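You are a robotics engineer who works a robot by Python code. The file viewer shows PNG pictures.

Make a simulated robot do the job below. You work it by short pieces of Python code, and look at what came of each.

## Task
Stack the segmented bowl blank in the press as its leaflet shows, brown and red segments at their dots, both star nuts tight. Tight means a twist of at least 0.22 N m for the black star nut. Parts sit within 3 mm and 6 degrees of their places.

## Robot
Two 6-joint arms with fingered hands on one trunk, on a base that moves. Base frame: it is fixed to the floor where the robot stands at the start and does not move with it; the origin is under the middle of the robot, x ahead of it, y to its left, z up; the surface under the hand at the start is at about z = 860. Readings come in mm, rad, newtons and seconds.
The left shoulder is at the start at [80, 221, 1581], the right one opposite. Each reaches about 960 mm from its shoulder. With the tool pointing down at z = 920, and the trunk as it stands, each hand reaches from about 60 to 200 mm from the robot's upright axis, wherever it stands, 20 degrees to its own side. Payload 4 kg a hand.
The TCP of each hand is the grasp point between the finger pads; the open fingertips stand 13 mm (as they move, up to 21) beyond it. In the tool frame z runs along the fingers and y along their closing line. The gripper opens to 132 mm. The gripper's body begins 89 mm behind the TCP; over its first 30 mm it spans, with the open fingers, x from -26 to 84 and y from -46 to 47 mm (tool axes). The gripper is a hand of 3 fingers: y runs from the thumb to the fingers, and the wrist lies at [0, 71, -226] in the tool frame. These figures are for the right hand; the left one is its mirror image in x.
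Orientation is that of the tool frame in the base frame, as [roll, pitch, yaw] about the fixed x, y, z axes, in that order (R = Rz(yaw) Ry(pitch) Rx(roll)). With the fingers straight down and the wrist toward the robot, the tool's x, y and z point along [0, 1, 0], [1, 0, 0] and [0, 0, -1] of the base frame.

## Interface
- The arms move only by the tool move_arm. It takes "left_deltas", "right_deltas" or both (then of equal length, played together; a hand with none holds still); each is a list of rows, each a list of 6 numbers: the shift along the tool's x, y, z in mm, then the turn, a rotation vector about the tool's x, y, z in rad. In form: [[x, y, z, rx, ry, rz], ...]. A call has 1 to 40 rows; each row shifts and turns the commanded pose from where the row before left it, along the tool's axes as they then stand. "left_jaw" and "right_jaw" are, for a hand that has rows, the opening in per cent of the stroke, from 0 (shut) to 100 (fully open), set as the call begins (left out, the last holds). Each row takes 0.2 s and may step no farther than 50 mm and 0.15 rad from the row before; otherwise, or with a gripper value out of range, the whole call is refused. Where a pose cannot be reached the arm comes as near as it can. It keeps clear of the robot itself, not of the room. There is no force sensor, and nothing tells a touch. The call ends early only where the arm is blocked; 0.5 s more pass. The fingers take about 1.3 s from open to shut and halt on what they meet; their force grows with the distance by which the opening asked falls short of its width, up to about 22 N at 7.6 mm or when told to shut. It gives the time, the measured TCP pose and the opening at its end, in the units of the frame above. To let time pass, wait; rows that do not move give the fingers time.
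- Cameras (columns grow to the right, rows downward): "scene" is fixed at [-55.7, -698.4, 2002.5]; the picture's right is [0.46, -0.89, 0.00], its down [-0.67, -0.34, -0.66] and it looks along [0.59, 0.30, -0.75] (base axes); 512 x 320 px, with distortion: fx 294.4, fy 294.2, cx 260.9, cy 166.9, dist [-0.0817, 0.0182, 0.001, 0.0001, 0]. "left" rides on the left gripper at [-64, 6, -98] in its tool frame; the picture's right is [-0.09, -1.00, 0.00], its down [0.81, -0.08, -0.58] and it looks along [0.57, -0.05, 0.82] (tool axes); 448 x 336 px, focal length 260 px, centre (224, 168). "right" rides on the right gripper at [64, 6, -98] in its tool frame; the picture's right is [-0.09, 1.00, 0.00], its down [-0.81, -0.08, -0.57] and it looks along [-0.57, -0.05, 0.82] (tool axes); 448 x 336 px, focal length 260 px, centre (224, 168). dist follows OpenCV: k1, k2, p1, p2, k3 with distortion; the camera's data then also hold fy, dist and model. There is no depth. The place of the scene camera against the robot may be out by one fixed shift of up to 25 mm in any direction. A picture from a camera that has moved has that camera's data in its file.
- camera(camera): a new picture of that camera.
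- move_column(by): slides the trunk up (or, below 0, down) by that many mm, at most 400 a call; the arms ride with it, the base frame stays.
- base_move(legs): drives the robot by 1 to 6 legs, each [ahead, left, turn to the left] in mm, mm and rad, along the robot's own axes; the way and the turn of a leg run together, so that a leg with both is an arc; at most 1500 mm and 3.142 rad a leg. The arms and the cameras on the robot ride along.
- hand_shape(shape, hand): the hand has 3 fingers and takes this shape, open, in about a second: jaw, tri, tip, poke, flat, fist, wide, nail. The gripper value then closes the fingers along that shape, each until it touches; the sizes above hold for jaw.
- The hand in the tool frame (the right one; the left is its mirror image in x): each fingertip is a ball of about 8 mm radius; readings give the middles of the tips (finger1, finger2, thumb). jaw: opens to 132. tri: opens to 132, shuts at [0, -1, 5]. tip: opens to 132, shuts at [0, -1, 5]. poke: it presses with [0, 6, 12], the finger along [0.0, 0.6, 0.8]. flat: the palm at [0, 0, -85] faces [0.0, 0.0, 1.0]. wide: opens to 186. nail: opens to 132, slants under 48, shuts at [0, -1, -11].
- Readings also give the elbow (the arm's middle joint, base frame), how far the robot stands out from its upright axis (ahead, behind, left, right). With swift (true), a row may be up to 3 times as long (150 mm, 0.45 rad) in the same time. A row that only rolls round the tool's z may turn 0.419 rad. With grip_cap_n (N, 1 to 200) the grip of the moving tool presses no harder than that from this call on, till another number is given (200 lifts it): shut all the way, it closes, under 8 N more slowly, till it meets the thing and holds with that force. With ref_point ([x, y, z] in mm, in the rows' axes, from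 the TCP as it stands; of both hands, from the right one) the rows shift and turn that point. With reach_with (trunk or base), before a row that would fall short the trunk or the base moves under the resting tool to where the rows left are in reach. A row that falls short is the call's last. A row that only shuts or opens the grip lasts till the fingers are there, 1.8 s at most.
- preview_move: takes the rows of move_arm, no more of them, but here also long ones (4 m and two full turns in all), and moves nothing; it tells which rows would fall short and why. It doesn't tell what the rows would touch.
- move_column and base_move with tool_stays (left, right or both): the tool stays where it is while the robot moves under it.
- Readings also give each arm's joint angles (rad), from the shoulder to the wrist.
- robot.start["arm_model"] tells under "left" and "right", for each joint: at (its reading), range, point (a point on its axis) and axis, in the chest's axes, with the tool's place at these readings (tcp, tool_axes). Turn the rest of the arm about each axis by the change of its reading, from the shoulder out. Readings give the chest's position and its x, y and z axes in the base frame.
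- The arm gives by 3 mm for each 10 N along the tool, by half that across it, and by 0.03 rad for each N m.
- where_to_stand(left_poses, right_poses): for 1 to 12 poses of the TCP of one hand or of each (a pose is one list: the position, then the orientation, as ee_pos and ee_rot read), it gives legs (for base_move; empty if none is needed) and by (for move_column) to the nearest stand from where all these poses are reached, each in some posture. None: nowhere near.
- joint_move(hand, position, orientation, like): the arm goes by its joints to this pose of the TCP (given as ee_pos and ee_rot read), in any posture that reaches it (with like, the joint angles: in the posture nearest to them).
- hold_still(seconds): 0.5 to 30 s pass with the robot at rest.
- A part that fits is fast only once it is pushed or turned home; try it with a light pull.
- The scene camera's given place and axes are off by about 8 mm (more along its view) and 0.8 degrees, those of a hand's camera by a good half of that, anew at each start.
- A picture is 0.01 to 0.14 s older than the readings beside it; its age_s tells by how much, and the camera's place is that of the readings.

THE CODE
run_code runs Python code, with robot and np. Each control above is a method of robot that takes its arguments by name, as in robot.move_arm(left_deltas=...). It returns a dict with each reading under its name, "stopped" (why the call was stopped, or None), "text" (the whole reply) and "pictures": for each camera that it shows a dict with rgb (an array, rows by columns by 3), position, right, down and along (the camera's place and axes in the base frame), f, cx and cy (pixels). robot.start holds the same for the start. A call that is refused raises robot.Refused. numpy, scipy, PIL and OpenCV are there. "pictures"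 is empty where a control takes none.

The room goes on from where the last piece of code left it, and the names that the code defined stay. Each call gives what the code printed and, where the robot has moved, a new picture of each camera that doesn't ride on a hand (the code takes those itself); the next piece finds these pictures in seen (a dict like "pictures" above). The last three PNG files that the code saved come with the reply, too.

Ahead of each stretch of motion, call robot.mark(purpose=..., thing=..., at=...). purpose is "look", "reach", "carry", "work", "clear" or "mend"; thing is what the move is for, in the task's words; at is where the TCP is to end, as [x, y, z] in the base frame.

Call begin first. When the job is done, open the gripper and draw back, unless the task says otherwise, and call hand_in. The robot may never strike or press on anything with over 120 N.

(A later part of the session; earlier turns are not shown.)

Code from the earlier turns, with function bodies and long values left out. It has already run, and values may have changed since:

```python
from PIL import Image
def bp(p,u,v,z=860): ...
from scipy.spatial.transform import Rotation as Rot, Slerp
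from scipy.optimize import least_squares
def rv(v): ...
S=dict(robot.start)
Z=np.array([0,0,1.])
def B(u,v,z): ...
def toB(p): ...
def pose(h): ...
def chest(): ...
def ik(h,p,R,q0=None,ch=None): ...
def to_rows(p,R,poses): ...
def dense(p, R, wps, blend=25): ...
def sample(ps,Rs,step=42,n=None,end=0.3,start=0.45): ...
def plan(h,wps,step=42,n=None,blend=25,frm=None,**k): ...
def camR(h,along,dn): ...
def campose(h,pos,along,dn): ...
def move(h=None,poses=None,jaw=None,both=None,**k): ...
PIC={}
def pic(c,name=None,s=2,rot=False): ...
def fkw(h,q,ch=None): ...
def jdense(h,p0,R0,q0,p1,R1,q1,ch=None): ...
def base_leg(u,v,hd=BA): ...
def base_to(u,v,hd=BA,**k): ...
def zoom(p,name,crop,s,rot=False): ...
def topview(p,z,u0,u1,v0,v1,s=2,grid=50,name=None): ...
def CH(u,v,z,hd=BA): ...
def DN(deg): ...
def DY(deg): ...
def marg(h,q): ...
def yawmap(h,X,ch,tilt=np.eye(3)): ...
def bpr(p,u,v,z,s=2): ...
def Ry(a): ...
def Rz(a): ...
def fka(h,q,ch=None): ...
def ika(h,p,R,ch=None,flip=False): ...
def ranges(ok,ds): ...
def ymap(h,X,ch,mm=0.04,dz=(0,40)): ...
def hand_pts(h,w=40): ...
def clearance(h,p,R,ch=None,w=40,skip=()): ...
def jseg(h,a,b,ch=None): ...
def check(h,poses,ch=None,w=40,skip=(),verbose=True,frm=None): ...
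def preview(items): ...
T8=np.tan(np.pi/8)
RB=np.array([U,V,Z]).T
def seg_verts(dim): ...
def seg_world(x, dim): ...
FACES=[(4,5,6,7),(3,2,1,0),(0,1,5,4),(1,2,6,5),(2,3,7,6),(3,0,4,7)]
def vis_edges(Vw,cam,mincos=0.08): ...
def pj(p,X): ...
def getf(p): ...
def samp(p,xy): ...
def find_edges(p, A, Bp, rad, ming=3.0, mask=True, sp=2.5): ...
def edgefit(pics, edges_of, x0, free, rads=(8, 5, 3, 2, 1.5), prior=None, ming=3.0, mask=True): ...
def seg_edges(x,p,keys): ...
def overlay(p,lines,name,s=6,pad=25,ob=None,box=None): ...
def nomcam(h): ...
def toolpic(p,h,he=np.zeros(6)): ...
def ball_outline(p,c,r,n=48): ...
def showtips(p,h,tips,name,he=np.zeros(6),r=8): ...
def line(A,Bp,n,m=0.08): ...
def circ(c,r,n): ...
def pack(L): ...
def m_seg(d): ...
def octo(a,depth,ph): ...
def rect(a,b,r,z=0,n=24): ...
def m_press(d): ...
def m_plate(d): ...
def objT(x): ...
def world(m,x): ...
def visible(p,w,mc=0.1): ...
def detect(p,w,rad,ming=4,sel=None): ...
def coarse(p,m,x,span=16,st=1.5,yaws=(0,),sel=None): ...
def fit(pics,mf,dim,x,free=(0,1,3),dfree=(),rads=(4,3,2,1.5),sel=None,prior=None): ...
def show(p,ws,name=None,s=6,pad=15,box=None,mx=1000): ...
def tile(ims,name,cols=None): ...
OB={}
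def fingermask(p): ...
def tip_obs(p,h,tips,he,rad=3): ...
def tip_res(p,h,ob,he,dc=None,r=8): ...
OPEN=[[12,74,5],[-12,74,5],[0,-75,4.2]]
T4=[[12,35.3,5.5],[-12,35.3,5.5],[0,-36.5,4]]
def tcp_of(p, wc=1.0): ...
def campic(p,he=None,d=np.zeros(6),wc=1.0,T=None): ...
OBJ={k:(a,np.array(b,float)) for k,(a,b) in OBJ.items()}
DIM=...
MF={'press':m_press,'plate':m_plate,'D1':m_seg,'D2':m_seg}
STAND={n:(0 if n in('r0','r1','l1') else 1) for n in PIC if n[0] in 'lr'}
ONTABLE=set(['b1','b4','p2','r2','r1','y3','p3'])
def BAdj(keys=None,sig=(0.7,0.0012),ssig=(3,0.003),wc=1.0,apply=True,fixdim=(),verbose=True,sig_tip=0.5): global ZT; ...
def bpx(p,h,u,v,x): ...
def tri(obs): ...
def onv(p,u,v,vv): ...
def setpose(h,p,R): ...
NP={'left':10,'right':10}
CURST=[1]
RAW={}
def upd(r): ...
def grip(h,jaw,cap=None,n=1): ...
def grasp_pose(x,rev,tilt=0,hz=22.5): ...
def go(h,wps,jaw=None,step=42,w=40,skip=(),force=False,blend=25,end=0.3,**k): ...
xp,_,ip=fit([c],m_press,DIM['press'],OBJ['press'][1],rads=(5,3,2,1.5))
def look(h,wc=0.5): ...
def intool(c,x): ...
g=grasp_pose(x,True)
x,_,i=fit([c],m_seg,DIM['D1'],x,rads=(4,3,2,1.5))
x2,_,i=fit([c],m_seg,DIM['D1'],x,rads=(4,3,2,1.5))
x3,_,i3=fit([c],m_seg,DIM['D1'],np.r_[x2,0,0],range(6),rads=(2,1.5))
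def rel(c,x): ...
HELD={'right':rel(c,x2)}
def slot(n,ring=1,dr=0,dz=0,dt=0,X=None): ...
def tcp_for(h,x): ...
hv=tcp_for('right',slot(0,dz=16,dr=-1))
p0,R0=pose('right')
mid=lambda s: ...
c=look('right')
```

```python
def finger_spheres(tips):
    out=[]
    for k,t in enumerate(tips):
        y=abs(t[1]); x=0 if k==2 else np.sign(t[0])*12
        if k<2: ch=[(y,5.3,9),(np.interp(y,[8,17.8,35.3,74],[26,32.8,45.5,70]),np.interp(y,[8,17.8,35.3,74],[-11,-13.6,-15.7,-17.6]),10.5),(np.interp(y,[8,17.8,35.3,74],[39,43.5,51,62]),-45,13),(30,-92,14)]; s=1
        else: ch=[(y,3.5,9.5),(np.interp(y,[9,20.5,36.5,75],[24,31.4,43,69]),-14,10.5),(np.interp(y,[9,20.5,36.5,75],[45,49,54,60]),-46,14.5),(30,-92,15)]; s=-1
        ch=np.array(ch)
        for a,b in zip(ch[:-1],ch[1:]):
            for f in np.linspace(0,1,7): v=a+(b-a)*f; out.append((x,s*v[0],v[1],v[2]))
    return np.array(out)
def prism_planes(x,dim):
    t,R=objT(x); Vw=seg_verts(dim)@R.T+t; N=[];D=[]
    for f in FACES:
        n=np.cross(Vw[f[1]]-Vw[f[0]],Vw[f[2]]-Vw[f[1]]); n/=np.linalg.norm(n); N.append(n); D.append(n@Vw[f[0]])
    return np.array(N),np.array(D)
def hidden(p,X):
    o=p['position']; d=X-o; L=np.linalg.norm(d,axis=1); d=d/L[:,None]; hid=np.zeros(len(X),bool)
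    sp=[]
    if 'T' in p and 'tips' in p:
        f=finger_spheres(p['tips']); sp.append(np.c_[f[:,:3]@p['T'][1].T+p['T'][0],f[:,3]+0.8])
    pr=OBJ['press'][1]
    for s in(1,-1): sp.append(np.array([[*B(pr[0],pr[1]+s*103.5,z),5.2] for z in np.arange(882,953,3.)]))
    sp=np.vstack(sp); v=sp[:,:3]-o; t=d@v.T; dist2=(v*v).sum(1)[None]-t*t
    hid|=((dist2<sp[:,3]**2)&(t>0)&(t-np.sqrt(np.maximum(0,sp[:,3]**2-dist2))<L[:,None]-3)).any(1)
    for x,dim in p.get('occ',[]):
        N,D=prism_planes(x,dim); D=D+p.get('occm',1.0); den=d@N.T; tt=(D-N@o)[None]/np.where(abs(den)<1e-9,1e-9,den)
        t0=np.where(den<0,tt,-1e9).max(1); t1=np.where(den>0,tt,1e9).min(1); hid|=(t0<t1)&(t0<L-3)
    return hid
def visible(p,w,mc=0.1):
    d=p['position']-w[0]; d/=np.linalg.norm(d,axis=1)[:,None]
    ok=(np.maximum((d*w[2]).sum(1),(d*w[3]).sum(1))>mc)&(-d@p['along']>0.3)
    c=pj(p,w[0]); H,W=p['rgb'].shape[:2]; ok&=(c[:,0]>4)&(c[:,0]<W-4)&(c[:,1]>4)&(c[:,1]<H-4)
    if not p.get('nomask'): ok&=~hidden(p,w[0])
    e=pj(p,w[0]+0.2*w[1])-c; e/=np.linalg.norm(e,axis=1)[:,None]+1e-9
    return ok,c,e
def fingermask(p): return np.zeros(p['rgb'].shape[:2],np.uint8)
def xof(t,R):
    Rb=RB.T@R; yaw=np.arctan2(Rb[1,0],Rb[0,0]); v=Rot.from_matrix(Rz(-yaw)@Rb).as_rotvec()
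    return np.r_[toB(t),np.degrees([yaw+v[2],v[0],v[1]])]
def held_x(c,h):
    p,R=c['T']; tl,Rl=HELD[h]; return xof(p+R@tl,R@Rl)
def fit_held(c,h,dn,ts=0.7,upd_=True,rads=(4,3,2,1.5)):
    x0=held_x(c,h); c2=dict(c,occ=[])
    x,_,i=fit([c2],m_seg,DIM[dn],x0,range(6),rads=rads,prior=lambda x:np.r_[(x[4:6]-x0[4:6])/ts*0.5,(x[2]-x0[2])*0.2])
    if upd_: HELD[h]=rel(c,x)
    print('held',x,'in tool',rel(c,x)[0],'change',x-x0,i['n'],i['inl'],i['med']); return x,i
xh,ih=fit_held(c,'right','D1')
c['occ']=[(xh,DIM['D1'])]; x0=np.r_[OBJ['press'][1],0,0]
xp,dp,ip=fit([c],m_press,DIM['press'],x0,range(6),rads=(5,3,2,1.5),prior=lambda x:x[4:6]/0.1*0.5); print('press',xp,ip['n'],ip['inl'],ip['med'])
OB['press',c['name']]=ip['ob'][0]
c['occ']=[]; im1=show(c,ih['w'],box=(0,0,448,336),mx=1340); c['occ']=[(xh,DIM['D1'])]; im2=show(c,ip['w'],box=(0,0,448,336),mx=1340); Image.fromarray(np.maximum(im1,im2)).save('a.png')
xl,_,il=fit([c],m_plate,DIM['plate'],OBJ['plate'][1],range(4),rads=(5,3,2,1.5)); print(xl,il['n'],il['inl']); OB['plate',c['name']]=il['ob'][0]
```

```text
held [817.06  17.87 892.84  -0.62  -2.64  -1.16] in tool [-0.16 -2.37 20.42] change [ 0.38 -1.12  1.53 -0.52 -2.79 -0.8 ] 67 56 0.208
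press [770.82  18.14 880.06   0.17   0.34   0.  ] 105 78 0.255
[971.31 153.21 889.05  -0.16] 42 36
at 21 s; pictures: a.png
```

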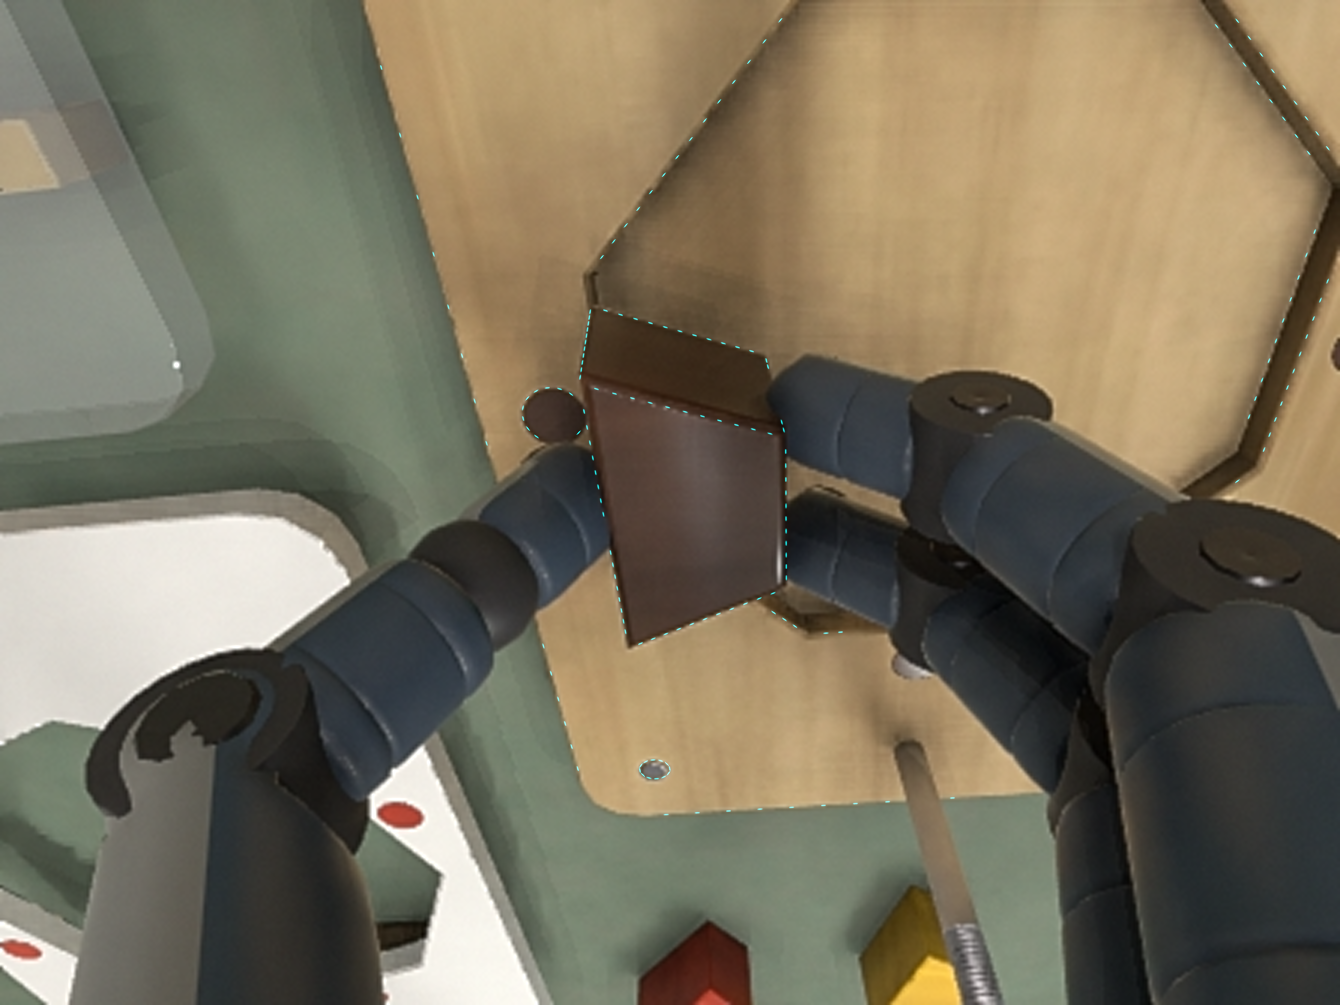

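```python
def zoomg(p,name,crop,s,gam=0.6):
    a=(255*(p['rgb']/255.)**gam).astype(np.uint8); zoom(dict(rgb=a),name,crop,s)
zoomg(c,'a.png',(175,80,285,225),8); zoomg(c,'b.png',(380,0,448,175),6); zoomg(PIC['r12'],'c.png',(180,90,285,225),8)
```

```text
at 21 s; pictures: a.png, b.png, c.png
```

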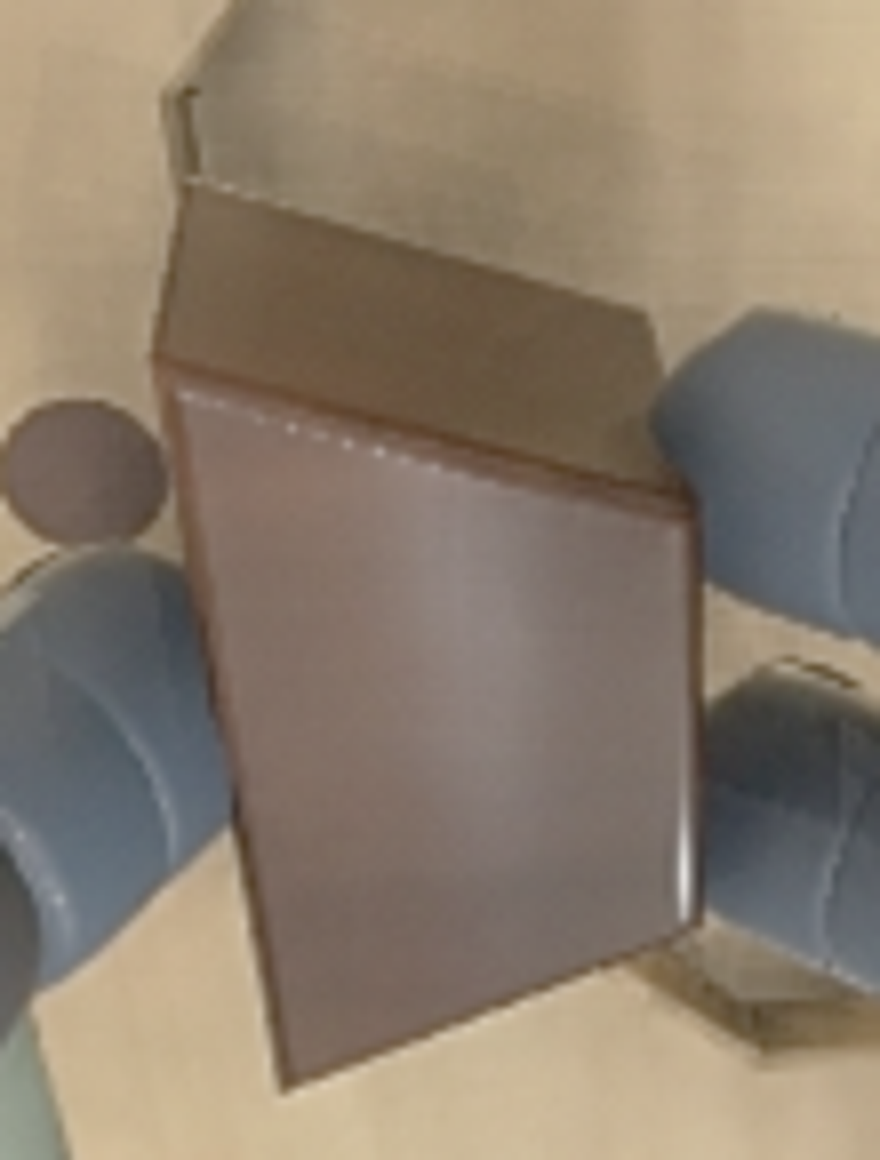

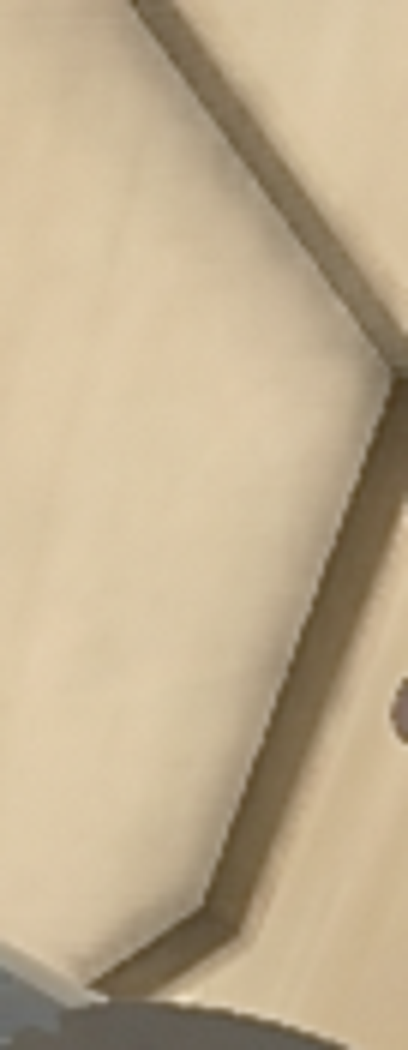

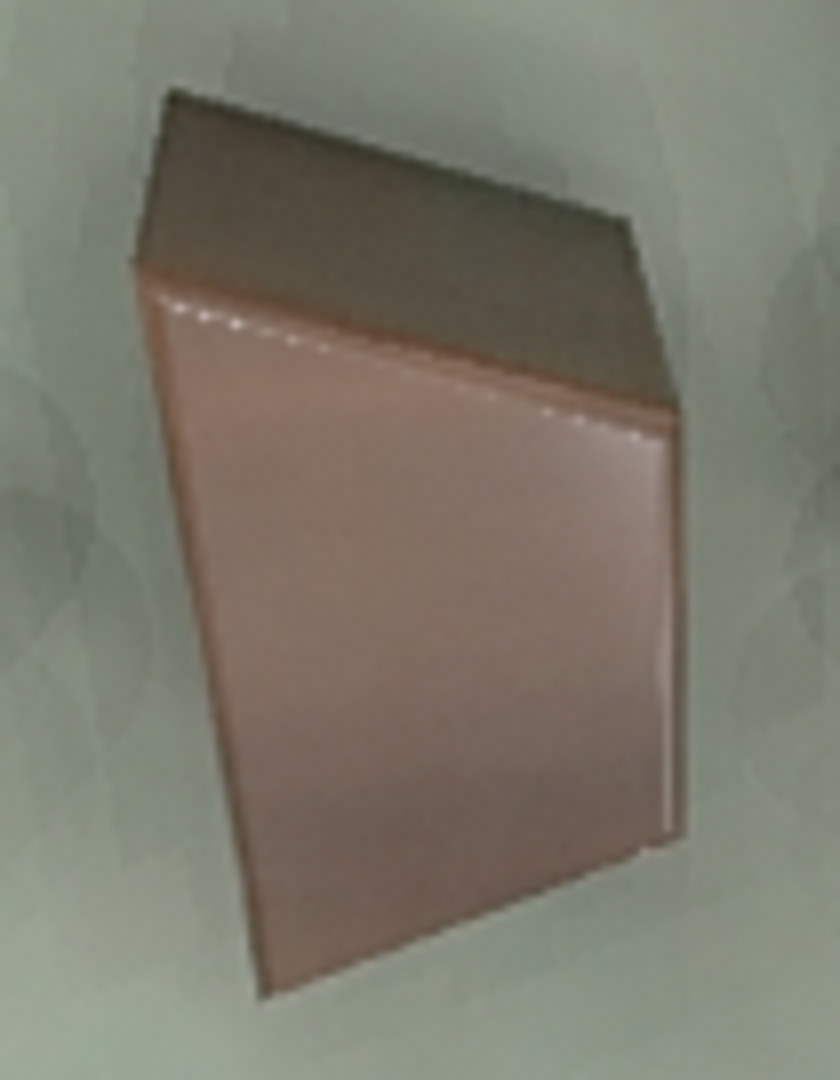

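```python
CHF=1.0
def pack(L):
    g=lambda k,dflt:np.concatenate([np.full(len(l[0][0]),l[k] if len(l)>k else dflt,float) for l in L])
    return (np.vstack([l[0][0] for l in L]),np.vstack([l[0][1] for l in L]),
      np.vstack([np.broadcast_to(np.array(l[1],float),l[0][0].shape) for l in L]),np.vstack([np.broadcast_to(np.array(l[2],float),l[0][0].shape) for l in L]),g(3,1.))
def m_seg(d):
    # 4th item: weight where both faces are seen (0 = outline only)
    Vv=seg_verts(d)[:4]; H=d[2]; c=CHF; L=[]; N=[]
    for k in range(4):
        e=Vv[(k+1)%4]-Vv[k]; n=np.cross(e,Z); N.append(n/np.linalg.norm(n))
    for k in range(4):
        A,Bp,n=Vv[k],Vv[(k+1)%4],N[k]; m=18 if k==0 else 11; nc=(n+Z)/2**.5
        L+=[(line(A+c*Z,Bp+c*Z,m),n,n),(line(A+(H-c)*Z,Bp+(H-c)*Z,m),n,nc,0.35),(line(A+H*Z-c*n,Bp+H*Z-c*n,m,0.12),nc,Z,0.),(line(A+c*Z,A+(H-c)*Z,9),n,N[k-1],0.7)]
    return pack(L)
def octo(a,depth,ph,c=0):
    L=[]
    for k in range(8):
        R=Rz(ph+k*np.pi/4); A,Bp=R@[a,-a*T8,0],R@[a,a*T8,0]
        L+=[(line(A-c*Z,Bp-c*Z,14),Z,Z,0.6),(line(A-depth*Z,Bp-depth*Z,12,0.12),-R[:,0],-R[:,0])]
    return L
def m_press(d):
    a,dep,rd,r1,sx,sy,r2,bx,by,c,dz=d
    L=octo(a,dep,0,c)+[(circ(Rz(k*np.pi/2)@[rd,0,dz],r1,16),Z,Z) for k in range(4)]
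    L+=[(circ([i*sx,j*sy,dz],r2,12),Z,Z,0.6) for i in(1,-1) for j in(1,-1)]+rect(bx,by,18,-c,36)
    return pack(L)
def m_plate(d):
    a,dep,rd,r1,hy,r2,bx,by,c=d
    L=octo(a,dep,np.pi/8,c)+[(circ(Rz(k*np.pi/2+np.pi/8)@[rd,0,0],r1,16),Z,Z) for k in range(4)]
    L+=[(circ([0,j*hy,0],r2,12),Z,Z,0.6) for j in(1,-1)]+rect(bx,by,18,-c,36)
    return pack(L)
MF.update(press=m_press,plate=m_plate,D1=m_seg,D2=m_seg)
def world(m,x):
    t,R=objT(x); return m[0]@R.T+t,m[1]@R.T,m[2]@R.T,m[3]@R.T,m[4]
def vweight(p,w):
    if len(w)<5: return np.ones(len(w[0]))
    d=p['position']-w[0]; d/=np.linalg.norm(d,axis=1)[:,None]
    return np.where(np.minimum((d*w[2]).sum(1),(d*w[3]).sum(1))>0.0,w[4],1.)
def visible(p,w,mc=0.04):
    d=p['position']-w[0]; d/=np.linalg.norm(d,axis=1)[:,None]
    ok=(np.maximum((d*w[2]).sum(1),(d*w[3]).sum(1))>mc)&(-d@p['along']>0.3)&(vweight(p,w)>0)
    c=pj(p,w[0]); H,W=p['rgb'].shape[:2]; ok&=(c[:,0]>4)&(c[:,0]<W-4)&(c[:,1]>4)&(c[:,1]<H-4)
    if not p.get('nomask'): ok&=~hidden(p,w[0])
    e=pj(p,w[0]+0.2*w[1])-c; e/=np.linalg.norm(e,axis=1)[:,None]+1e-9
    return ok,c,e
_detect=detect
def detect(p,w,rad,ming=4,sel=None):
    i,q,nn,g=_detect(p,w,rad,ming,sel); return i,q,nn,g*vweight(p,w)[i]
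def fit(pics,mf,dim,x,free=(0,1,3),dfree=(),rads=(4,3,2,1.5),sel=None,prior=None):
    x=np.array(x,float); dim=np.array(dim,float); free,dfree=list(free),list(dfree); m=mf(dim)
    for rad in rads:
        w=world(m,x); ob=[detect(p,w,rad,sel=sel(p,w) if callable(sel) else sel) for p in pics]; fs=max(0.35,rad/5)
        def raw(y):
            xx=x.copy(); xx[free]=y[:len(free)]; mm=m
            if dfree: dd=dim.copy(); dd[dfree]=y[len(free):]; mm=mf(dd)
            t,R=objT(xx); X=mm[0]@R.T+t
            return np.concatenate([((pj(p,X[i])-q)*nn).sum(1) for p,(i,q,nn,g) in zip(pics,ob)]),xx
        G=np.concatenate([o[3] for o in ob]); y0=np.r_[x[free],dim[dfree]]
        def res(y):
            r,xx=raw(y); r=np.sign(r)*np.sqrt(np.log1p((r/fs)**2))*G*0.6
            return np.r_[r,prior(xx) if prior else [],(y-y0)*0.02]
        s=least_squares(res,y0); r,_=raw(s.x); x[free]=s.x[:len(free)]; dim[dfree]=s.x[len(free):]; m=mf(dim)
    sd=np.sqrt(np.diag(np.linalg.inv(s.jac.T@s.jac)))
    return x,dim,dict(n=len(r),inl=int((abs(r)<0.5).sum()),med=round(float(np.median(abs(r))),2) if len(r) else 9,ob=ob,w=world(m,x),sd=sd)
DIM['press']=np.r_[DIM['press'][:9],0.6,0.2]; DIM['plate']=np.r_[DIM['plate'][:8],0.3]; DIM['D1']=np.array([49.5,26,25.5]); DIM['D2']=np.array([54.2,23.3,25.5])
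for n in ['r0','r1','r2','r3','l1','l2']: PIC[n]['tips']=OPEN
PIC['r4']['tips']=T4; PIC['r14']['occ']=[(xh,DIM['D1'])]
def redetect(keys=None,CPs={}):
    for o,n in list(keys or OB):
        cc=CPs.get(n) or campic(PIC[n],wc=0.5); d,x0=OBJ[o]; x0=np.r_[x0[:4],0,0]
        cc=dict(cc); 
        if 'occ' in PIC[n]: cc['occ']=PIC[n]['occ']
        x,_,i=fit([cc],MF[d],DIM[d],x0,range(6),rads=(4,3,2,1.5),prior=lambda x:np.r_[x[4:6]/0.3,(x[2]-x0[2])/1.5]); OB[o,n]=i['ob'][0]
        print(o,n,x-x0,i['n'],i['inl'],i['med'])
redetect(); CP=BAdj(wc=0.5,verbose=2)
redetect(CPs=CP); CP=BAdj(wc=0.5,verbose=2)
```

```text
press r3 [-0.66 -0.41 -0.06 -0.07 -0.03 -0.11] 329 274 0.2
press r1 [-0.68 -1.06  0.04  0.14  0.14 -0.1 ] 168 148 0.13
press r4 [ 0.31 -0.48  0.33 -0.05 -0.2  -0.08] 265 243 0.16
b1 r4 [ 0.16 -0.38 -0.56 -0.01  0.01 -0.07] 72 68 0.14
b1 r0 [ 0.02 -0.53 -0.26  0.11  0.05  0.05] 99 75 0.17
plate l2 [-0.06 -0.85  0.88 -0.09 -0.07  0.04] 267 265 0.22
plate r1 [-0.41 -0.46 -0.41  0.01 -0.1  -0.05] 279 271 0.17
plate r3 [-0.7  -0.23  0.17  0.09  0.05 -0.11] 368 346 0.15
b4 l1 [-2.75 -1.78 -0.17  0.84 -0.   -0.05] 97 83 0.15
b4 l2 [-0.32 -0.86 -0.15  0.65 -0.    0.03] 96 79 0.16
p2 l1 [-1.31 -1.98 -0.65 -0.08 -0.01  0.03] 112 85 0.28
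p2 l2 [-0.2  -1.25  0.29 -0.45  0.03  0.  ] 100 96 0.13
r2 l1 [-5.29 -1.74  0.    0.53  0.   -0.  ] 35 35 0.07
r2 l2 [ 0.41 -0.97 -0.38 -0.13 -0.07 -0.02] 100 99 0.14
r1 l2 [-0.38 -0.94  0.11  0.01 -0.06 -0.02] 84 68 0.19
r1 r3 [-1.06 -2.6   0.36  0.35  0.01 -0.03] 91 89 0.15
y3 l2 [-0.7  -1.09  0.55 -0.63 -0.02 -0.01] 106 102 0.17
y3 r1 [-3.94 -2.4   0.46  1.55 -0.03  0.01] 98 92 0.16
y3 r3 [-2.58 -1.86  0.11  0.71  0.03 -0.01] 68 62 0.18
p3 r1 [-1.54 -0.33 -0.5   0.52 -0.02 -0.02] 92 67 0.14
b1b r11 [-0.1  -0.48 -0.19  0.16  0.02 -0.01] 35 35 0.08
press r11 [ 0.2   2.44 -0.02  0.13 -0.03 -0.09] 44 40 0.14
b1b r12 [ 0.44 -0.45 -0.06  0.31 -0.03 -0.1 ] 76 68 0.15
press r14 [ 0.2  -1.83  0.09  0.1   0.3  -0.03] 117 101 0.16
plate r14 [-0.27 -2.14  1.28 -0.07  0.03 -0.09] 52 49 0.14
cost 209.2 ZT [859.65] [0.54]
right [ 2.39 -5.49  4.38  0.29 -0.16 -0.31] sd [0.31 0.29 0.36 0.28 0.26 0.44]
left [ 4.13  6.98 -4.52  0.15  1.6  -1.31] sd [0.38 0.41 0.42 0.58 0.44 0.48]
stand 0 [ 0.63  0.06 -0.28] [0.65 0.66 0.34]
stand 1 [0. 0. 0.] [0.01 0.01 0.01]
l1 [ 0.11  0.03  0.32 -0.01 -0.18  0.01]
l2 [-0.06 -0.34 -0.46  0.02  0.17  0.08]
r0 [-0.31  0.1  -0.19 -0.01  0.03 -0.  ]
r1 [ 0.23 -0.12  0.39  0.01 -0.14  0.04]
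r11 [ 0.13 -0.29 -0.26 -0.07  0.09  0.01]
r12 [-0.25 -0.19 -0.49  0.03  0.02 -0.03]
r14 [-0.41  0.86  0.39 -0.23  0.06 -0.05]
r3 [ 0.72 -0.04  0.33 -0.09 -0.   -0.11]
r4 [ 0.14  0.18  0.14  0.27 -0.02  0.08]
b1 [ 693.86 -202.65  859.65  -15.78] [0.43 0.47 0.55 0.24]
b1b [ 690.71 -253.15  859.65  -20.15] [0.45 0.5  0.54 0.19]
b4 [814.89 485.29 859.65  85.23] [0.83 0.96 0.54 0.39]
p2 [1197.19  490.23  859.65   -4.77] [1.61 1.33 0.55 0.99]
p3 [1155.16   24.32  859.65  -99.61] [1.23 0.81 0.55 1.01]
plate [970.98 154.55 889.11  -0.01] [0.68 0.6  0.51 0.1 ]
press [770.48  18.82 882.55   0.04] [0.4  0.57 2.92 0.09]
r1 [835.78 270.77 859.65 -35.42] [0.64 0.63 0.54 0.49]
r2 [1204.75  410.32  859.65  -21.99] [1.51 1.18 0.55 1.11]
y3 [1149.81  239.06  859.65  106.98] [1.09 0.83 0.55 0.49]
D1 [49.31 26.03 25.59]
D2 [53.86 23.34 26.07]
plate [ 66.81   8.63  75.47   5.31 103.41   4.22  83.34 125.27   0.41]
press [ 60.49   7.68  70.99   5.75  64.98 105.06   3.77  84.84 124.89   1.34  -0.8 ]
press r3 [ 0.03  0.07 -0.07 -0.03  0.05  0.02] 330 276 0.15
press r1 [ 0.04 -0.07 -0.03  0.07  0.13  0.03] 168 149 0.13
press r4 [ 0.01 -0.07  0.02 -0.02 -0.03  0.01] 263 242 0.12
b1 r4 [ 0.   -0.07  0.15 -0.01 -0.01 -0.03] 72 67 0.1
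b1 r0 [-0.03  0.11  0.1  -0.07  0.05  0.02] 99 80 0.15
plate l2 [ 0.1   0.03 -0.06 -0.07 -0.06  0.02] 267 264 0.21
plate r1 [ 0.23  0.07 -0.19  0.   -0.04 -0.06] 279 266 0.15
plate r3 [ 0.02  0.17 -0.06  0.05  0.05 -0.08] 368 341 0.12
b4 l1 [-0.04  0.03 -0.04  0.19 -0.01 -0.05] 97 86 0.16
b4 l2 [ 0.01  0.1  -0.19 -0.   -0.02  0.02] 95 78 0.2
p2 l1 [ 2.5  -0.3  -0.63  0.7  -0.    0.03] 112 88 0.27
p2 l2 [-0.41 -0.15  0.3  -0.01  0.03  0.  ] 100 96 0.13
r2 l1 [-0.59  0.07 -0.    0.07  0.   -0.  ] 34 34 0.07
r2 l2 [ 1.18  0.28 -0.82 -0.23 -0.06 -0.02] 100 99 0.15
r1 l2 [-0.17 -0.03  0.36 -0.1  -0.08 -0.07] 84 69 0.22
r1 r3 [ 0.12  0.19 -0.08  0.01 -0.01 -0.02] 91 86 0.11
y3 l2 [-0.02 -0.03  0.15 -0.74 -0.01  0.01] 106 102 0.15
y3 r1 [-0.55 -0.16  0.2   1.02 -0.    0.  ] 99 93 0.17
y3 r3 [-0.38 -0.29 -0.01  0.41  0.02 -0.01] 67 63 0.18
p3 r1 [ 0.78  0.18 -0.38  0.08 -0.01 -0.02] 92 69 0.13
b1b r11 [ 0.03  0.06 -0.13 -0.14  0.03 -0.01] 35 35 0.08
press r11 [-0.08  0.67 -0.36  0.11 -0.03 -0.07] 44 42 0.14
b1b r12 [ 0.   -0.05  0.05  0.02 -0.04 -0.08] 77 71 0.14
press r14 [ 0.05 -0.11 -0.08  0.1   0.17  0.11] 113 94 0.2
plate r14 [-0.26 -0.37  0.52 -0.06 -0.01 -0.06] 50 45 0.11
cost 207.9 ZT [859.65] [0.54]
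right [ 2.41 -5.49  4.38  0.3  -0.18 -0.31] sd [0.31 0.29 0.36 0.28 0.26 0.44]
left [ 4.13  6.97 -4.53  0.13  1.6  -1.31] sd [0.38 0.41 0.42 0.58 0.44 0.48]
stand 0 [ 0.63  0.05 -0.28] [0.65 0.66 0.34]
stand 1 [0. 0. 0.] [0.01 0.01 0.01]
l1 [ 0.12  0.03  0.32 -0.01 -0.17  0.02]
l2 [-0.07 -0.33 -0.45  0.01  0.17  0.07]
r0 [-0.29  0.11 -0.21 -0.01  0.03 -0.  ]
r1 [ 0.21 -0.14  0.4   0.01 -0.14  0.03]
r11 [ 0.14 -0.29 -0.25 -0.07  0.1  -0.  ]
r12 [-0.24 -0.18 -0.5   0.03  0.02 -0.03]
r14 [-0.42  0.84  0.38 -0.2   0.06 -0.05]
r3 [ 0.69 -0.08  0.33 -0.09 -0.   -0.1 ]
r4 [ 0.16  0.21  0.13  0.25 -0.01  0.08]
b1 [ 693.87 -202.64  859.65  -15.78] [0.43 0.47 0.55 0.24]
b1b [ 690.71 -253.15  859.65  -20.15] [0.46 0.5  0.54 0.19]
b4 [814.88 485.28 859.65  85.23] [0.83 0.96 0.54 0.39]
p2 [1197.15  490.19  859.65   -4.7 ] [1.61 1.33 0.55 0.99]
p3 [1155.19   24.29  859.65  -99.6 ] [1.23 0.81 0.55 1.  ]
plate [970.98 154.54 889.11  -0.  ] [0.68 0.6  0.51 0.1 ]
press [770.48  18.79 883.57   0.04] [0.4  0.57 2.92 0.09]
r1 [835.77 270.77 859.65 -35.49] [0.64 0.63 0.54 0.49]
r2 [1204.74  410.33  859.65  -21.99] [1.51 1.18 0.55 1.11]
y3 [1149.82  239.05  859.65  106.95] [1.09 0.83 0.55 0.5 ]
D1 [49.29 26.02 25.61]
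D2 [53.83 23.33 26.08]
plate [ 66.82   8.63  75.47   5.3  103.42   4.22  83.35 125.28   0.39]
press [ 60.47   8.68  70.94   5.77  64.98 105.07   3.76  84.82 124.89   2.32  -1.79]
at 21 s; pictures: none, as the robot has not moved
```

```python
def m_press(d):
    a,dep,rd,r1,sx,sy,r2,bx,by,c=d; dz=0.2
    L=octo(a,dep,0,c)+[(circ(Rz(k*np.pi/2)@[rd,0,dz],r1,16),Z,Z) for k in range(4)]
    L+=[(circ([i*sx,j*sy,dz],r2,12),Z,Z,0.6) for i in(1,-1) for j in(1,-1)]+rect(bx,by,18,-c,36)
    return pack(L)
MF['press']=m_press
d=DIM['press'].copy(); sh=0.2-d[10]; d[1]-=sh; d[9]-=sh; DIM['press']=d[:10]; OBJ['press'][1][2]-=sh; print(DIM['press'],OBJ['press'])
def fit_held(c,h,dn,ts=0.6,upd_=True,rads=(4,3,2,1.5),zs=1.0,quiet=False):
    x0=held_x(c,h); c2=dict(c,occ=[o for o in c.get('occ_fixed',[])])
    x,_,i=fit([c2],m_seg,DIM[dn],x0,range(6),rads=rads,prior=lambda x:np.r_[(x[4:6]-x0[4:6])/ts,(x[2]-x0[2])/zs])
    if upd_: HELD[h]=rel(c,x)
    if not quiet: print('held',x,'in tool',rel(c,x)[0],'change',x-x0,i['n'],i['inl'],i['med'])
    return x,i
def fit_base(c,name='press',rads=(5,3,2,1.5),sel=None):
    x0=np.r_[OBJ[name][1][:4],0,0]; d=OBJ[name][0]
    x,_,i=fit([c],MF[d],DIM[d],x0,range(6),rads=rads,sel=sel,prior=lambda x:np.r_[x[4:6]/0.07,(x[:3]-x0[:3])/1.0,(x[3]-x0[3])/0.1])
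    print(name,'off',x-x0,i['n'],i['inl'],i['med'],'sd',i['sd'][:3]); return x,i
def reloc(c,h,x,name='press'):
    # shift the hand's pose so that the fitted fixture falls on its known place
    t,R=objT(x); t0,R0=objT(OBJ[name][1][:4]); Q=R0@R.T; p,Rt=c['T']; T=(Q@(p-t)+t0,Q@Rt)
    o=campic(c,T=T); setpose(h,*T); return o
c=campic(PIC['r13'],wc=0.5); x,_,i=fit([c],m_seg,DIM['D1'],[692.3,-253,859.8,-20,0,0],range(6),prior=lambda x:np.r_[x[4:6]/0.3,(x[2]-859.8)/0.7]); print(x,i['n'],i['inl'],rel(c,x)[0]); HELD['right']=rel(c,x)
c=campic(PIC['r14'],wc=0.5); xh,ih=fit_held(c,'right','D1'); c['occ']=[(xh,DIM['D1'])]; xp,ip=fit_base(c); c=reloc(c,'right',xp); print(held_x(c,'right'),slot(0))
def slot(n,ring=1,dr=0,dz=0,dt=0):
    X=OBJ['press' if ring==1 else 'plate2'][1]
    a=np.radians(n+X[3]); r=(DIM['press'][0]-DIM['D1'][1]/2 if ring==1 else DIM['plate'][0]-DIM['D2'][1]/2)+dr
    z=OBJ['press'][1][2]-DIM['press'][1]+(0 if ring==1 else H1)
    return np.array([X[0]+r*np.cos(a)-dt*np.sin(a),X[1]+r*np.sin(a)+dt*np.cos(a),z+dz,n+X[3]])
def dslot(x,n,ring=1):
    s=slot(n,ring); a=np.radians(s[3]); d=x[:2]-s[:2]
    return np.r_[d@[np.cos(a),np.sin(a)],d@[-np.sin(a),np.cos(a)],x[2]-s[2],(x[3]-s[3]+180)%360-180,x[4:]]
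H1=25.8
print('dr dt dz dyaw',dslot(held_x(c,'right'),0))
go('right',[tcp_for('right',slot(0,dr=-1.2,dz=11)),tcp_for('right',slot(0,dr=-1.2,dz=3))],step=9,w=26,blend=4)
c=look('right'); xh,ih=fit_held(c,'right','D1'); c['occ']=[(xh,DIM['D1'])]; PIC[c['name']]['occ']=c['occ']; xp,ip=fit_base(c); OB['press',c['name']]=ip['ob'][0]; c=reloc(c,'right',xp); print('dr dt dz dyaw',dslot(held_x(c,'right'),0))
zoomg(c,'a.png',(100,20,348,236),5,0.8)
```

```text
[ 60.47   6.69  70.94   5.77  64.98 105.07   3.76  84.82 124.89   0.33] ('press', array([770.48,  18.79, 881.58,   0.04]))
[ 692.17 -253.06  860.59  -20.22   -0.02    0.  ] 64 50 [-0.7  -1.86 21.46]
held [816.92  18.32 891.84  -0.27  -0.04  -0.7 ] in tool [-0.6  -2.22 21.41] change [ 0.36 -0.1   0.05 -0.01 -0.17 -0.34] 61 49 0.17
press off [ 0.4  -0.79 -0.37  0.02  0.03 -0.  ] 105 89 0.22 sd [0.07 0.1  0.09]
[816.51  19.1  892.21  -0.29  -0.08  -0.7 ] [817.43  18.82 874.89   0.04]
dr dt dz dyaw [-1.42  0.28 17.32 -0.33 -0.08 -0.7 ]
right rows 4 dq 0.03 margin 0.56 clear 26 ('table', 2, 3) q [-0.63, 0.3, 1.06, -0.54, -0.85, -2.24]
right t 21.9 atB [813.48  17.59 899.4 ] err [-1.2  -0.69  0.08] 0.006 w 23.8
held [816.37  18.35 878.17   0.06  -0.12   0.08] in tool [-0.52 -2.26 21.3 ] change [ 0.03 -0.09  0.11 -0.16 -0.09 -0.23] 62 53 0.16
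press off [0.16 0.16 0.3  0.01 0.06 0.01] 112 92 0.2 sd [0.06 0.09 0.08]
dr dt dz dyaw [-1.72 -0.64  2.99  0.01 -0.17  0.07]
at 22 s; pictures: scene, a.png
```

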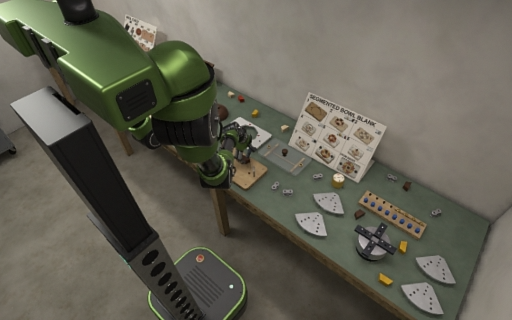

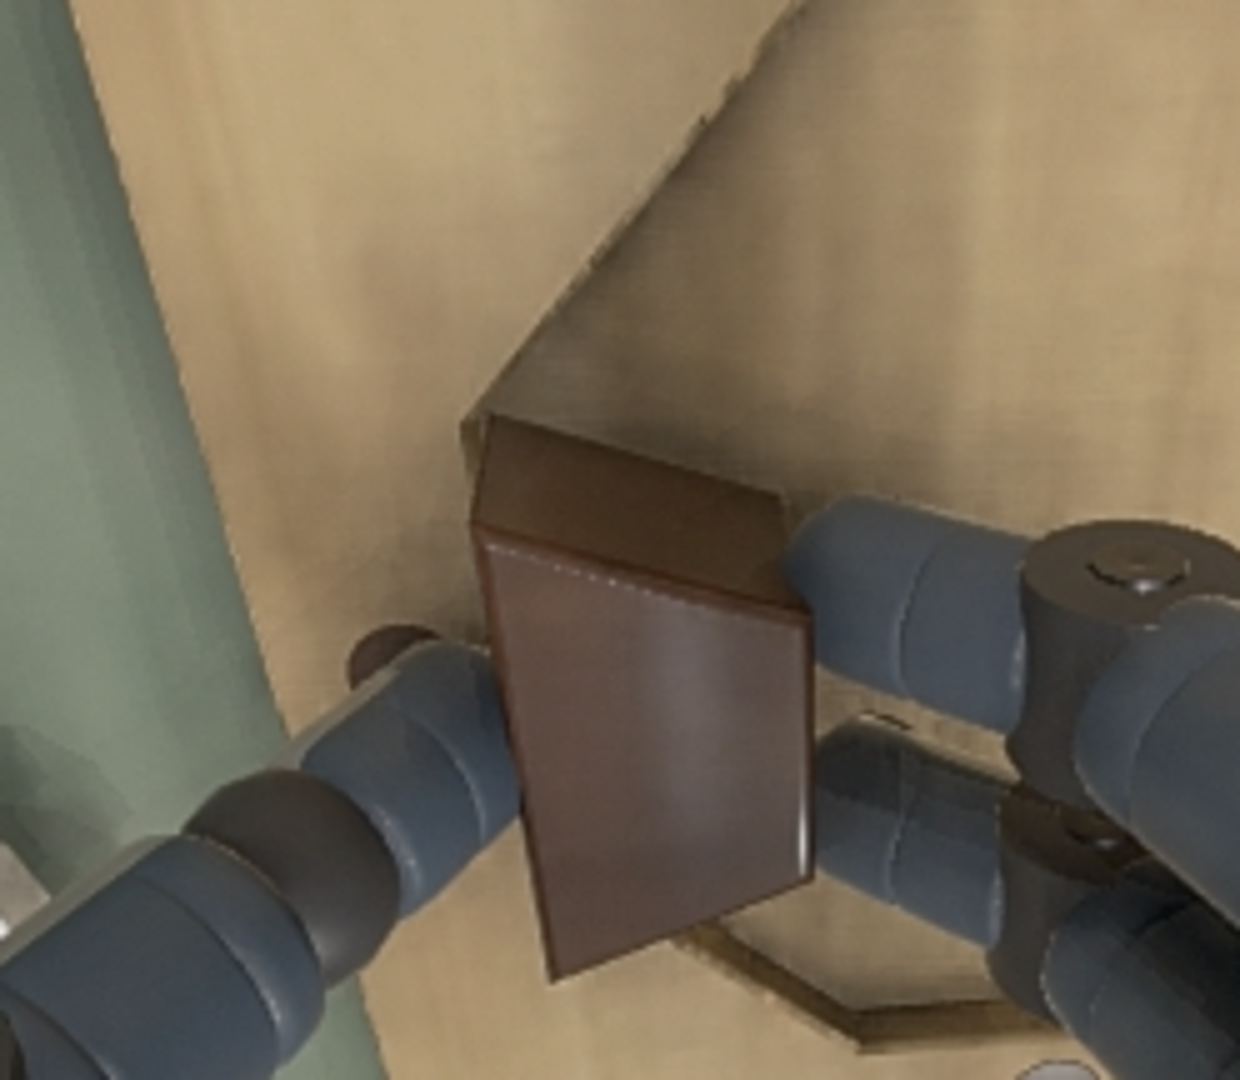

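```python
PLACED={}
def occs(ring=None): return [(x,DIM['D1' if k[0]==1 else 'D2']) for k,x in PLACED.items()]
def measure(h,dn,n,ring=1,name=None,**k):
    c=look(h); c['occ_fixed']=occs(); xh,ih=fit_held(c,h,dn,**k); c['occ']=occs()+[(xh,DIM[dn])]; PIC[c['name']]['occ']=c['occ']
    nm='press' if ring==1 else 'plate2'; xp,ip=fit_base(c,nm); OB[nm,c['name']]=ip['ob'][0]; c=reloc(c,h,xp,nm)
    d=dslot(held_x(c,h),n,ring); print('>> dr dt dz dyaw tilt',d)
    if name:
        im1=show(dict(c,occ=occs()),world(m_seg(DIM[dn]),held_x(c,h)),box=(0,0,448,336),mx=1200); im2=show(c,world(MF[OBJ[nm][0]](DIM[OBJ[nm][0]]),OBJ[nm][1]),box=(0,0,448,336),mx=1200); Image.fromarray(np.maximum(im1,im2)).save(name)
    return c,d
go('right',[tcp_for('right',slot(0,dr=0.2,dz=2)),tcp_for('right',slot(0,dr=0.2,dz=-0.4))],step=4,w=26,blend=2)
c,d=measure('right','D1',0,name='a.png')
```

```text
right rows 3 dq 0.01 margin 0.53 clear 23 ('table', 2, 2) q [-0.63, 0.31, 1.04, -0.54, -0.83, -2.24]
right t 22.9 atB [815.6   18.16 894.7 ] err [-0.53 -0.16 -1.12] 0.002 w 23.8
held [817.91  18.48 873.41  -0.26  -0.2   -0.07] in tool [-0.49 -2.12 21.15] change [-0.14 -0.03  0.15 -0.36 -0.1  -0.15] 56 51 0.13
press off [ 0.38  0.23 -0.8   0.04  0.05  0.  ] 94 77 0.23 sd [0.07 0.11 0.09]
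>> dr dt dz dyaw tilt [-0.41 -0.61 -0.68 -0.34 -0.25 -0.07]
at 23 s; pictures: scene, a.png
```

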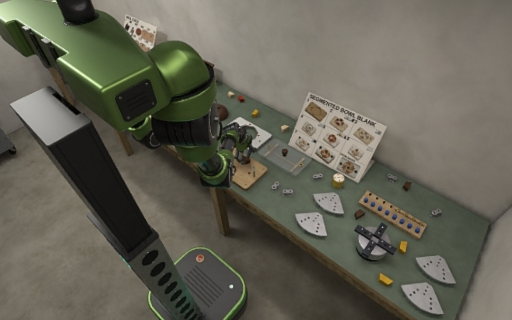

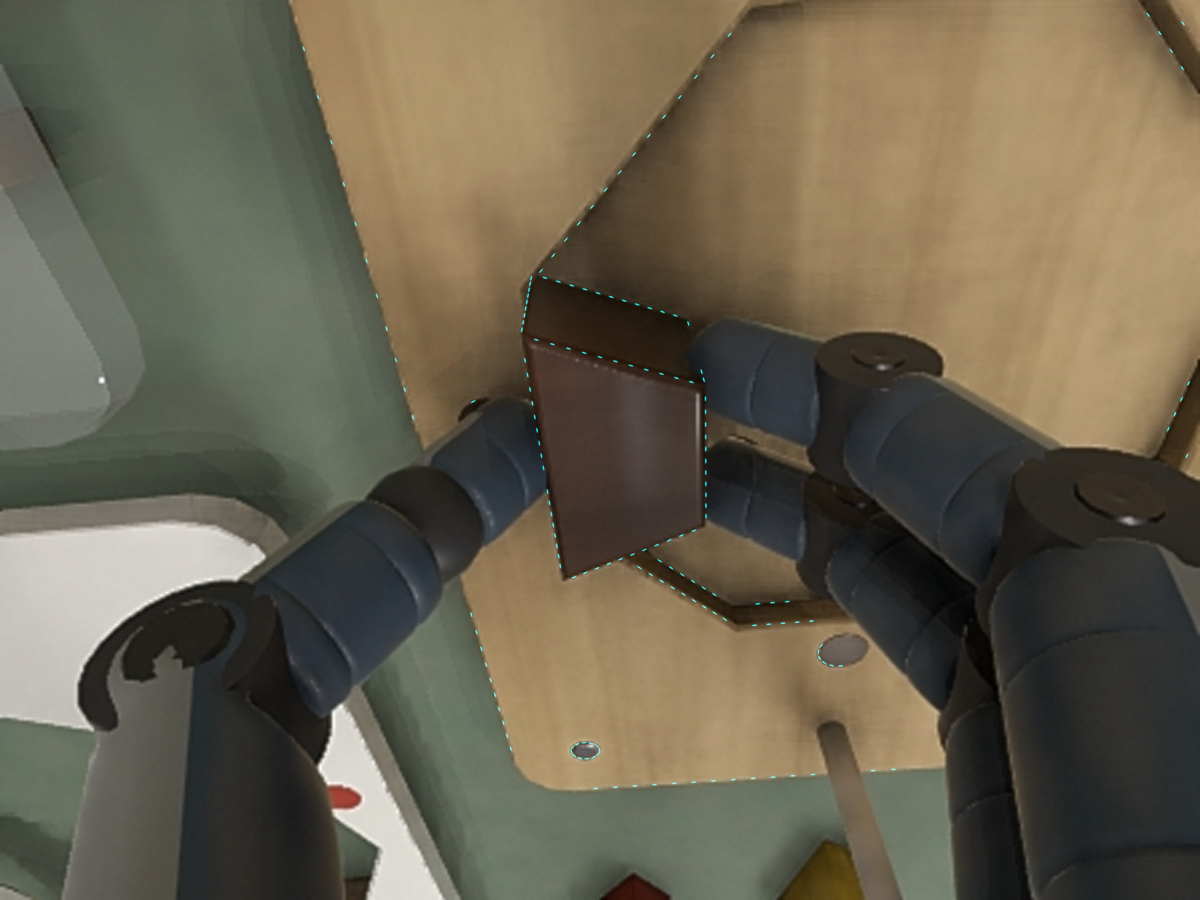

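```python
def fit_placed(c,keys,rads=(4,3,2,1.5),upd_=True):
    out=[]
    for k in keys:
        dn='D1' if k[0]==1 else 'D2'; x0=np.r_[PLACED[k][:4],0,0]; x0[2]=slot(k[1],k[0])[2]
        c2=dict(c,occ=[(x,DIM['D1' if kk[0]==1 else 'D2']) for kk,x in PLACED.items() if kk!=k]+c.get('occ_held',[]),occm=0.3)
        x,_,i=fit([c2],m_seg,DIM[dn],x0,range(6),rads=rads,prior=lambda x:np.r_[x[4:6]/0.3,(x[2]-x0[2])/0.5,(x[:2]-x0[:2])/3])
        print('  placed',k,dslot(x,k[1],k[0]),i['n'],i['inl'],i['med'],'sd',i['sd'][[0,1,3]])
        if upd_ and i['inl']>=20 and max(i['sd'][:2])<0.35: PLACED[k]=x[:4].copy()
        out.append((c2,i['w']))
    return out
def survey(h,ring=1,name=None,keys=None,held=None):
    c=look(h); c['occ_held']=[(held_x(c,h),DIM[held])] if held else []; c['occ']=occs()+c['occ_held']; PIC[c['name']]['occ']=c['occ']
    nm='press' if ring==1 else 'plate2'; xp,ip=fit_base(c,nm); OB[nm,c['name']]=ip['ob'][0]; c=reloc(c,h,xp,nm)
    o=fit_placed(c,keys or [k for k in PLACED if k[0]==ring])
    if name:
        ims=[show(c2,w,box=(0,0,448,336),mx=1200) for c2,w in o if visible(c2,w)[0].any()]+[show(c,world(MF[OBJ[nm][0]](DIM[OBJ[nm][0]]),OBJ[nm][1]),box=(0,0,448,336),mx=1200)]
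        Image.fromarray(np.max(ims,0)).save(name)
    return c
def release(h,n,ring=1,jaw=30,up=45,thing='segment'):
    PLACED[ring,n]=held_x({'T':pose(h)},h)[:4]; p,R=pose(h)
    robot.mark(purpose='clear',thing=thing,at=(p+up*Z).tolist())
    a=[(p,R)]*3+plan(h,[(p+up*Z,R)],step=22,start=0.35,end=0.6)
    move(h,a,jaw)
release('right',0,thing='brown segment'); c=survey('right',name='a.png')
# far-left parts from the earlier picture
c1=CP['l1']
for nm,(u,v),z in [('p4',(285,300),884),('s2',(258,232),876),('n2',(463,255),880),('trayFL',(160,478),890),('trayFR',(483,540),890),('trayBR',(708,365),890),('trayBL',(432,320),890),('leafcorner',(330,173),860),('backedge',(700,222),860),('samp',(790,437),860),('r4',(195,400),884),('r3',(140,545),884)]:
    print(nm,toB(bp(c1,448-(50+u/8),336-v/8,z)))
print('back edge l2',[toB(bp(CP['l2'],448-u/2,336-v/2,860)) for u,v in [(140,190),(400,207),(690,225)]])
x=coarse(c1,m_seg(DIM['D1']),[1085,1100,860,0],24,2,range(-40,41,10)); x,_,i=fit([c1],m_seg,DIM['D1'],x); print('p4',x,i['n'],i['inl']); OBJ['p4']=('D1',x); ims=[show(c1,i['w'],s=10)]
x=coarse(c1,m_seg(DIM['D1']),[1085,580,860,-85],24,2,range(-30,31,10)); x,_,i=fit([c1],m_seg,DIM['D1'],x); print('p1',x,i['n'],i['inl']); OBJ['p1']=('D1',x); ims+=[show(c1,i['w'],s=10)]
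tile(ims,'b.png')
```

```text
right t 25.6 atB [815.7   17.26 940.9 ] err [ 0.   -0.54  0.51] 0.001 w 39.2
press off [ 0.38 -0.43  0.73  0.01  0.02  0.02] 162 149 0.16 sd [0.07 0.08 0.1 ]
  placed (1, 0) [-0.22 -0.89 -0.44 -0.36  0.02 -0.13] 73 66 0.15 sd [0.12 0.16 0.27]
p4 [1070.65 1084.46  884.  ]
s2 [1149.13 1162.95  876.  ]
n2 [1146.13 1057.79  880.  ]
trayFL [ 912.   1006.89  890.  ]
trayFR [908.88 880.75 890.  ]
trayBR [1057.03  887.74  890.  ]
trayBL [1059.4  1007.14  890.  ]
leafcorner [1265.63 1221.99  860.  ]
backedge [1267.78 1024.34  860.  ]
samp [1073.44  869.78  860.  ]
r4 [ 979.69 1051.67  884.  ]
r3 [879.56 990.3  884.  ]
back edge l2 [array([1271.97,  693.77,  860.  ]), array([1272.64,  378.66,  860.  ]), array([1275.32,   47.14,  860.  ])]
p4 [1045.46 1087.06  860.     17.92] 17 15
p1 [1083.17  586.51  860.    -84.71] 102 69
at 26 s; pictures: scene, a.png, b.png
```

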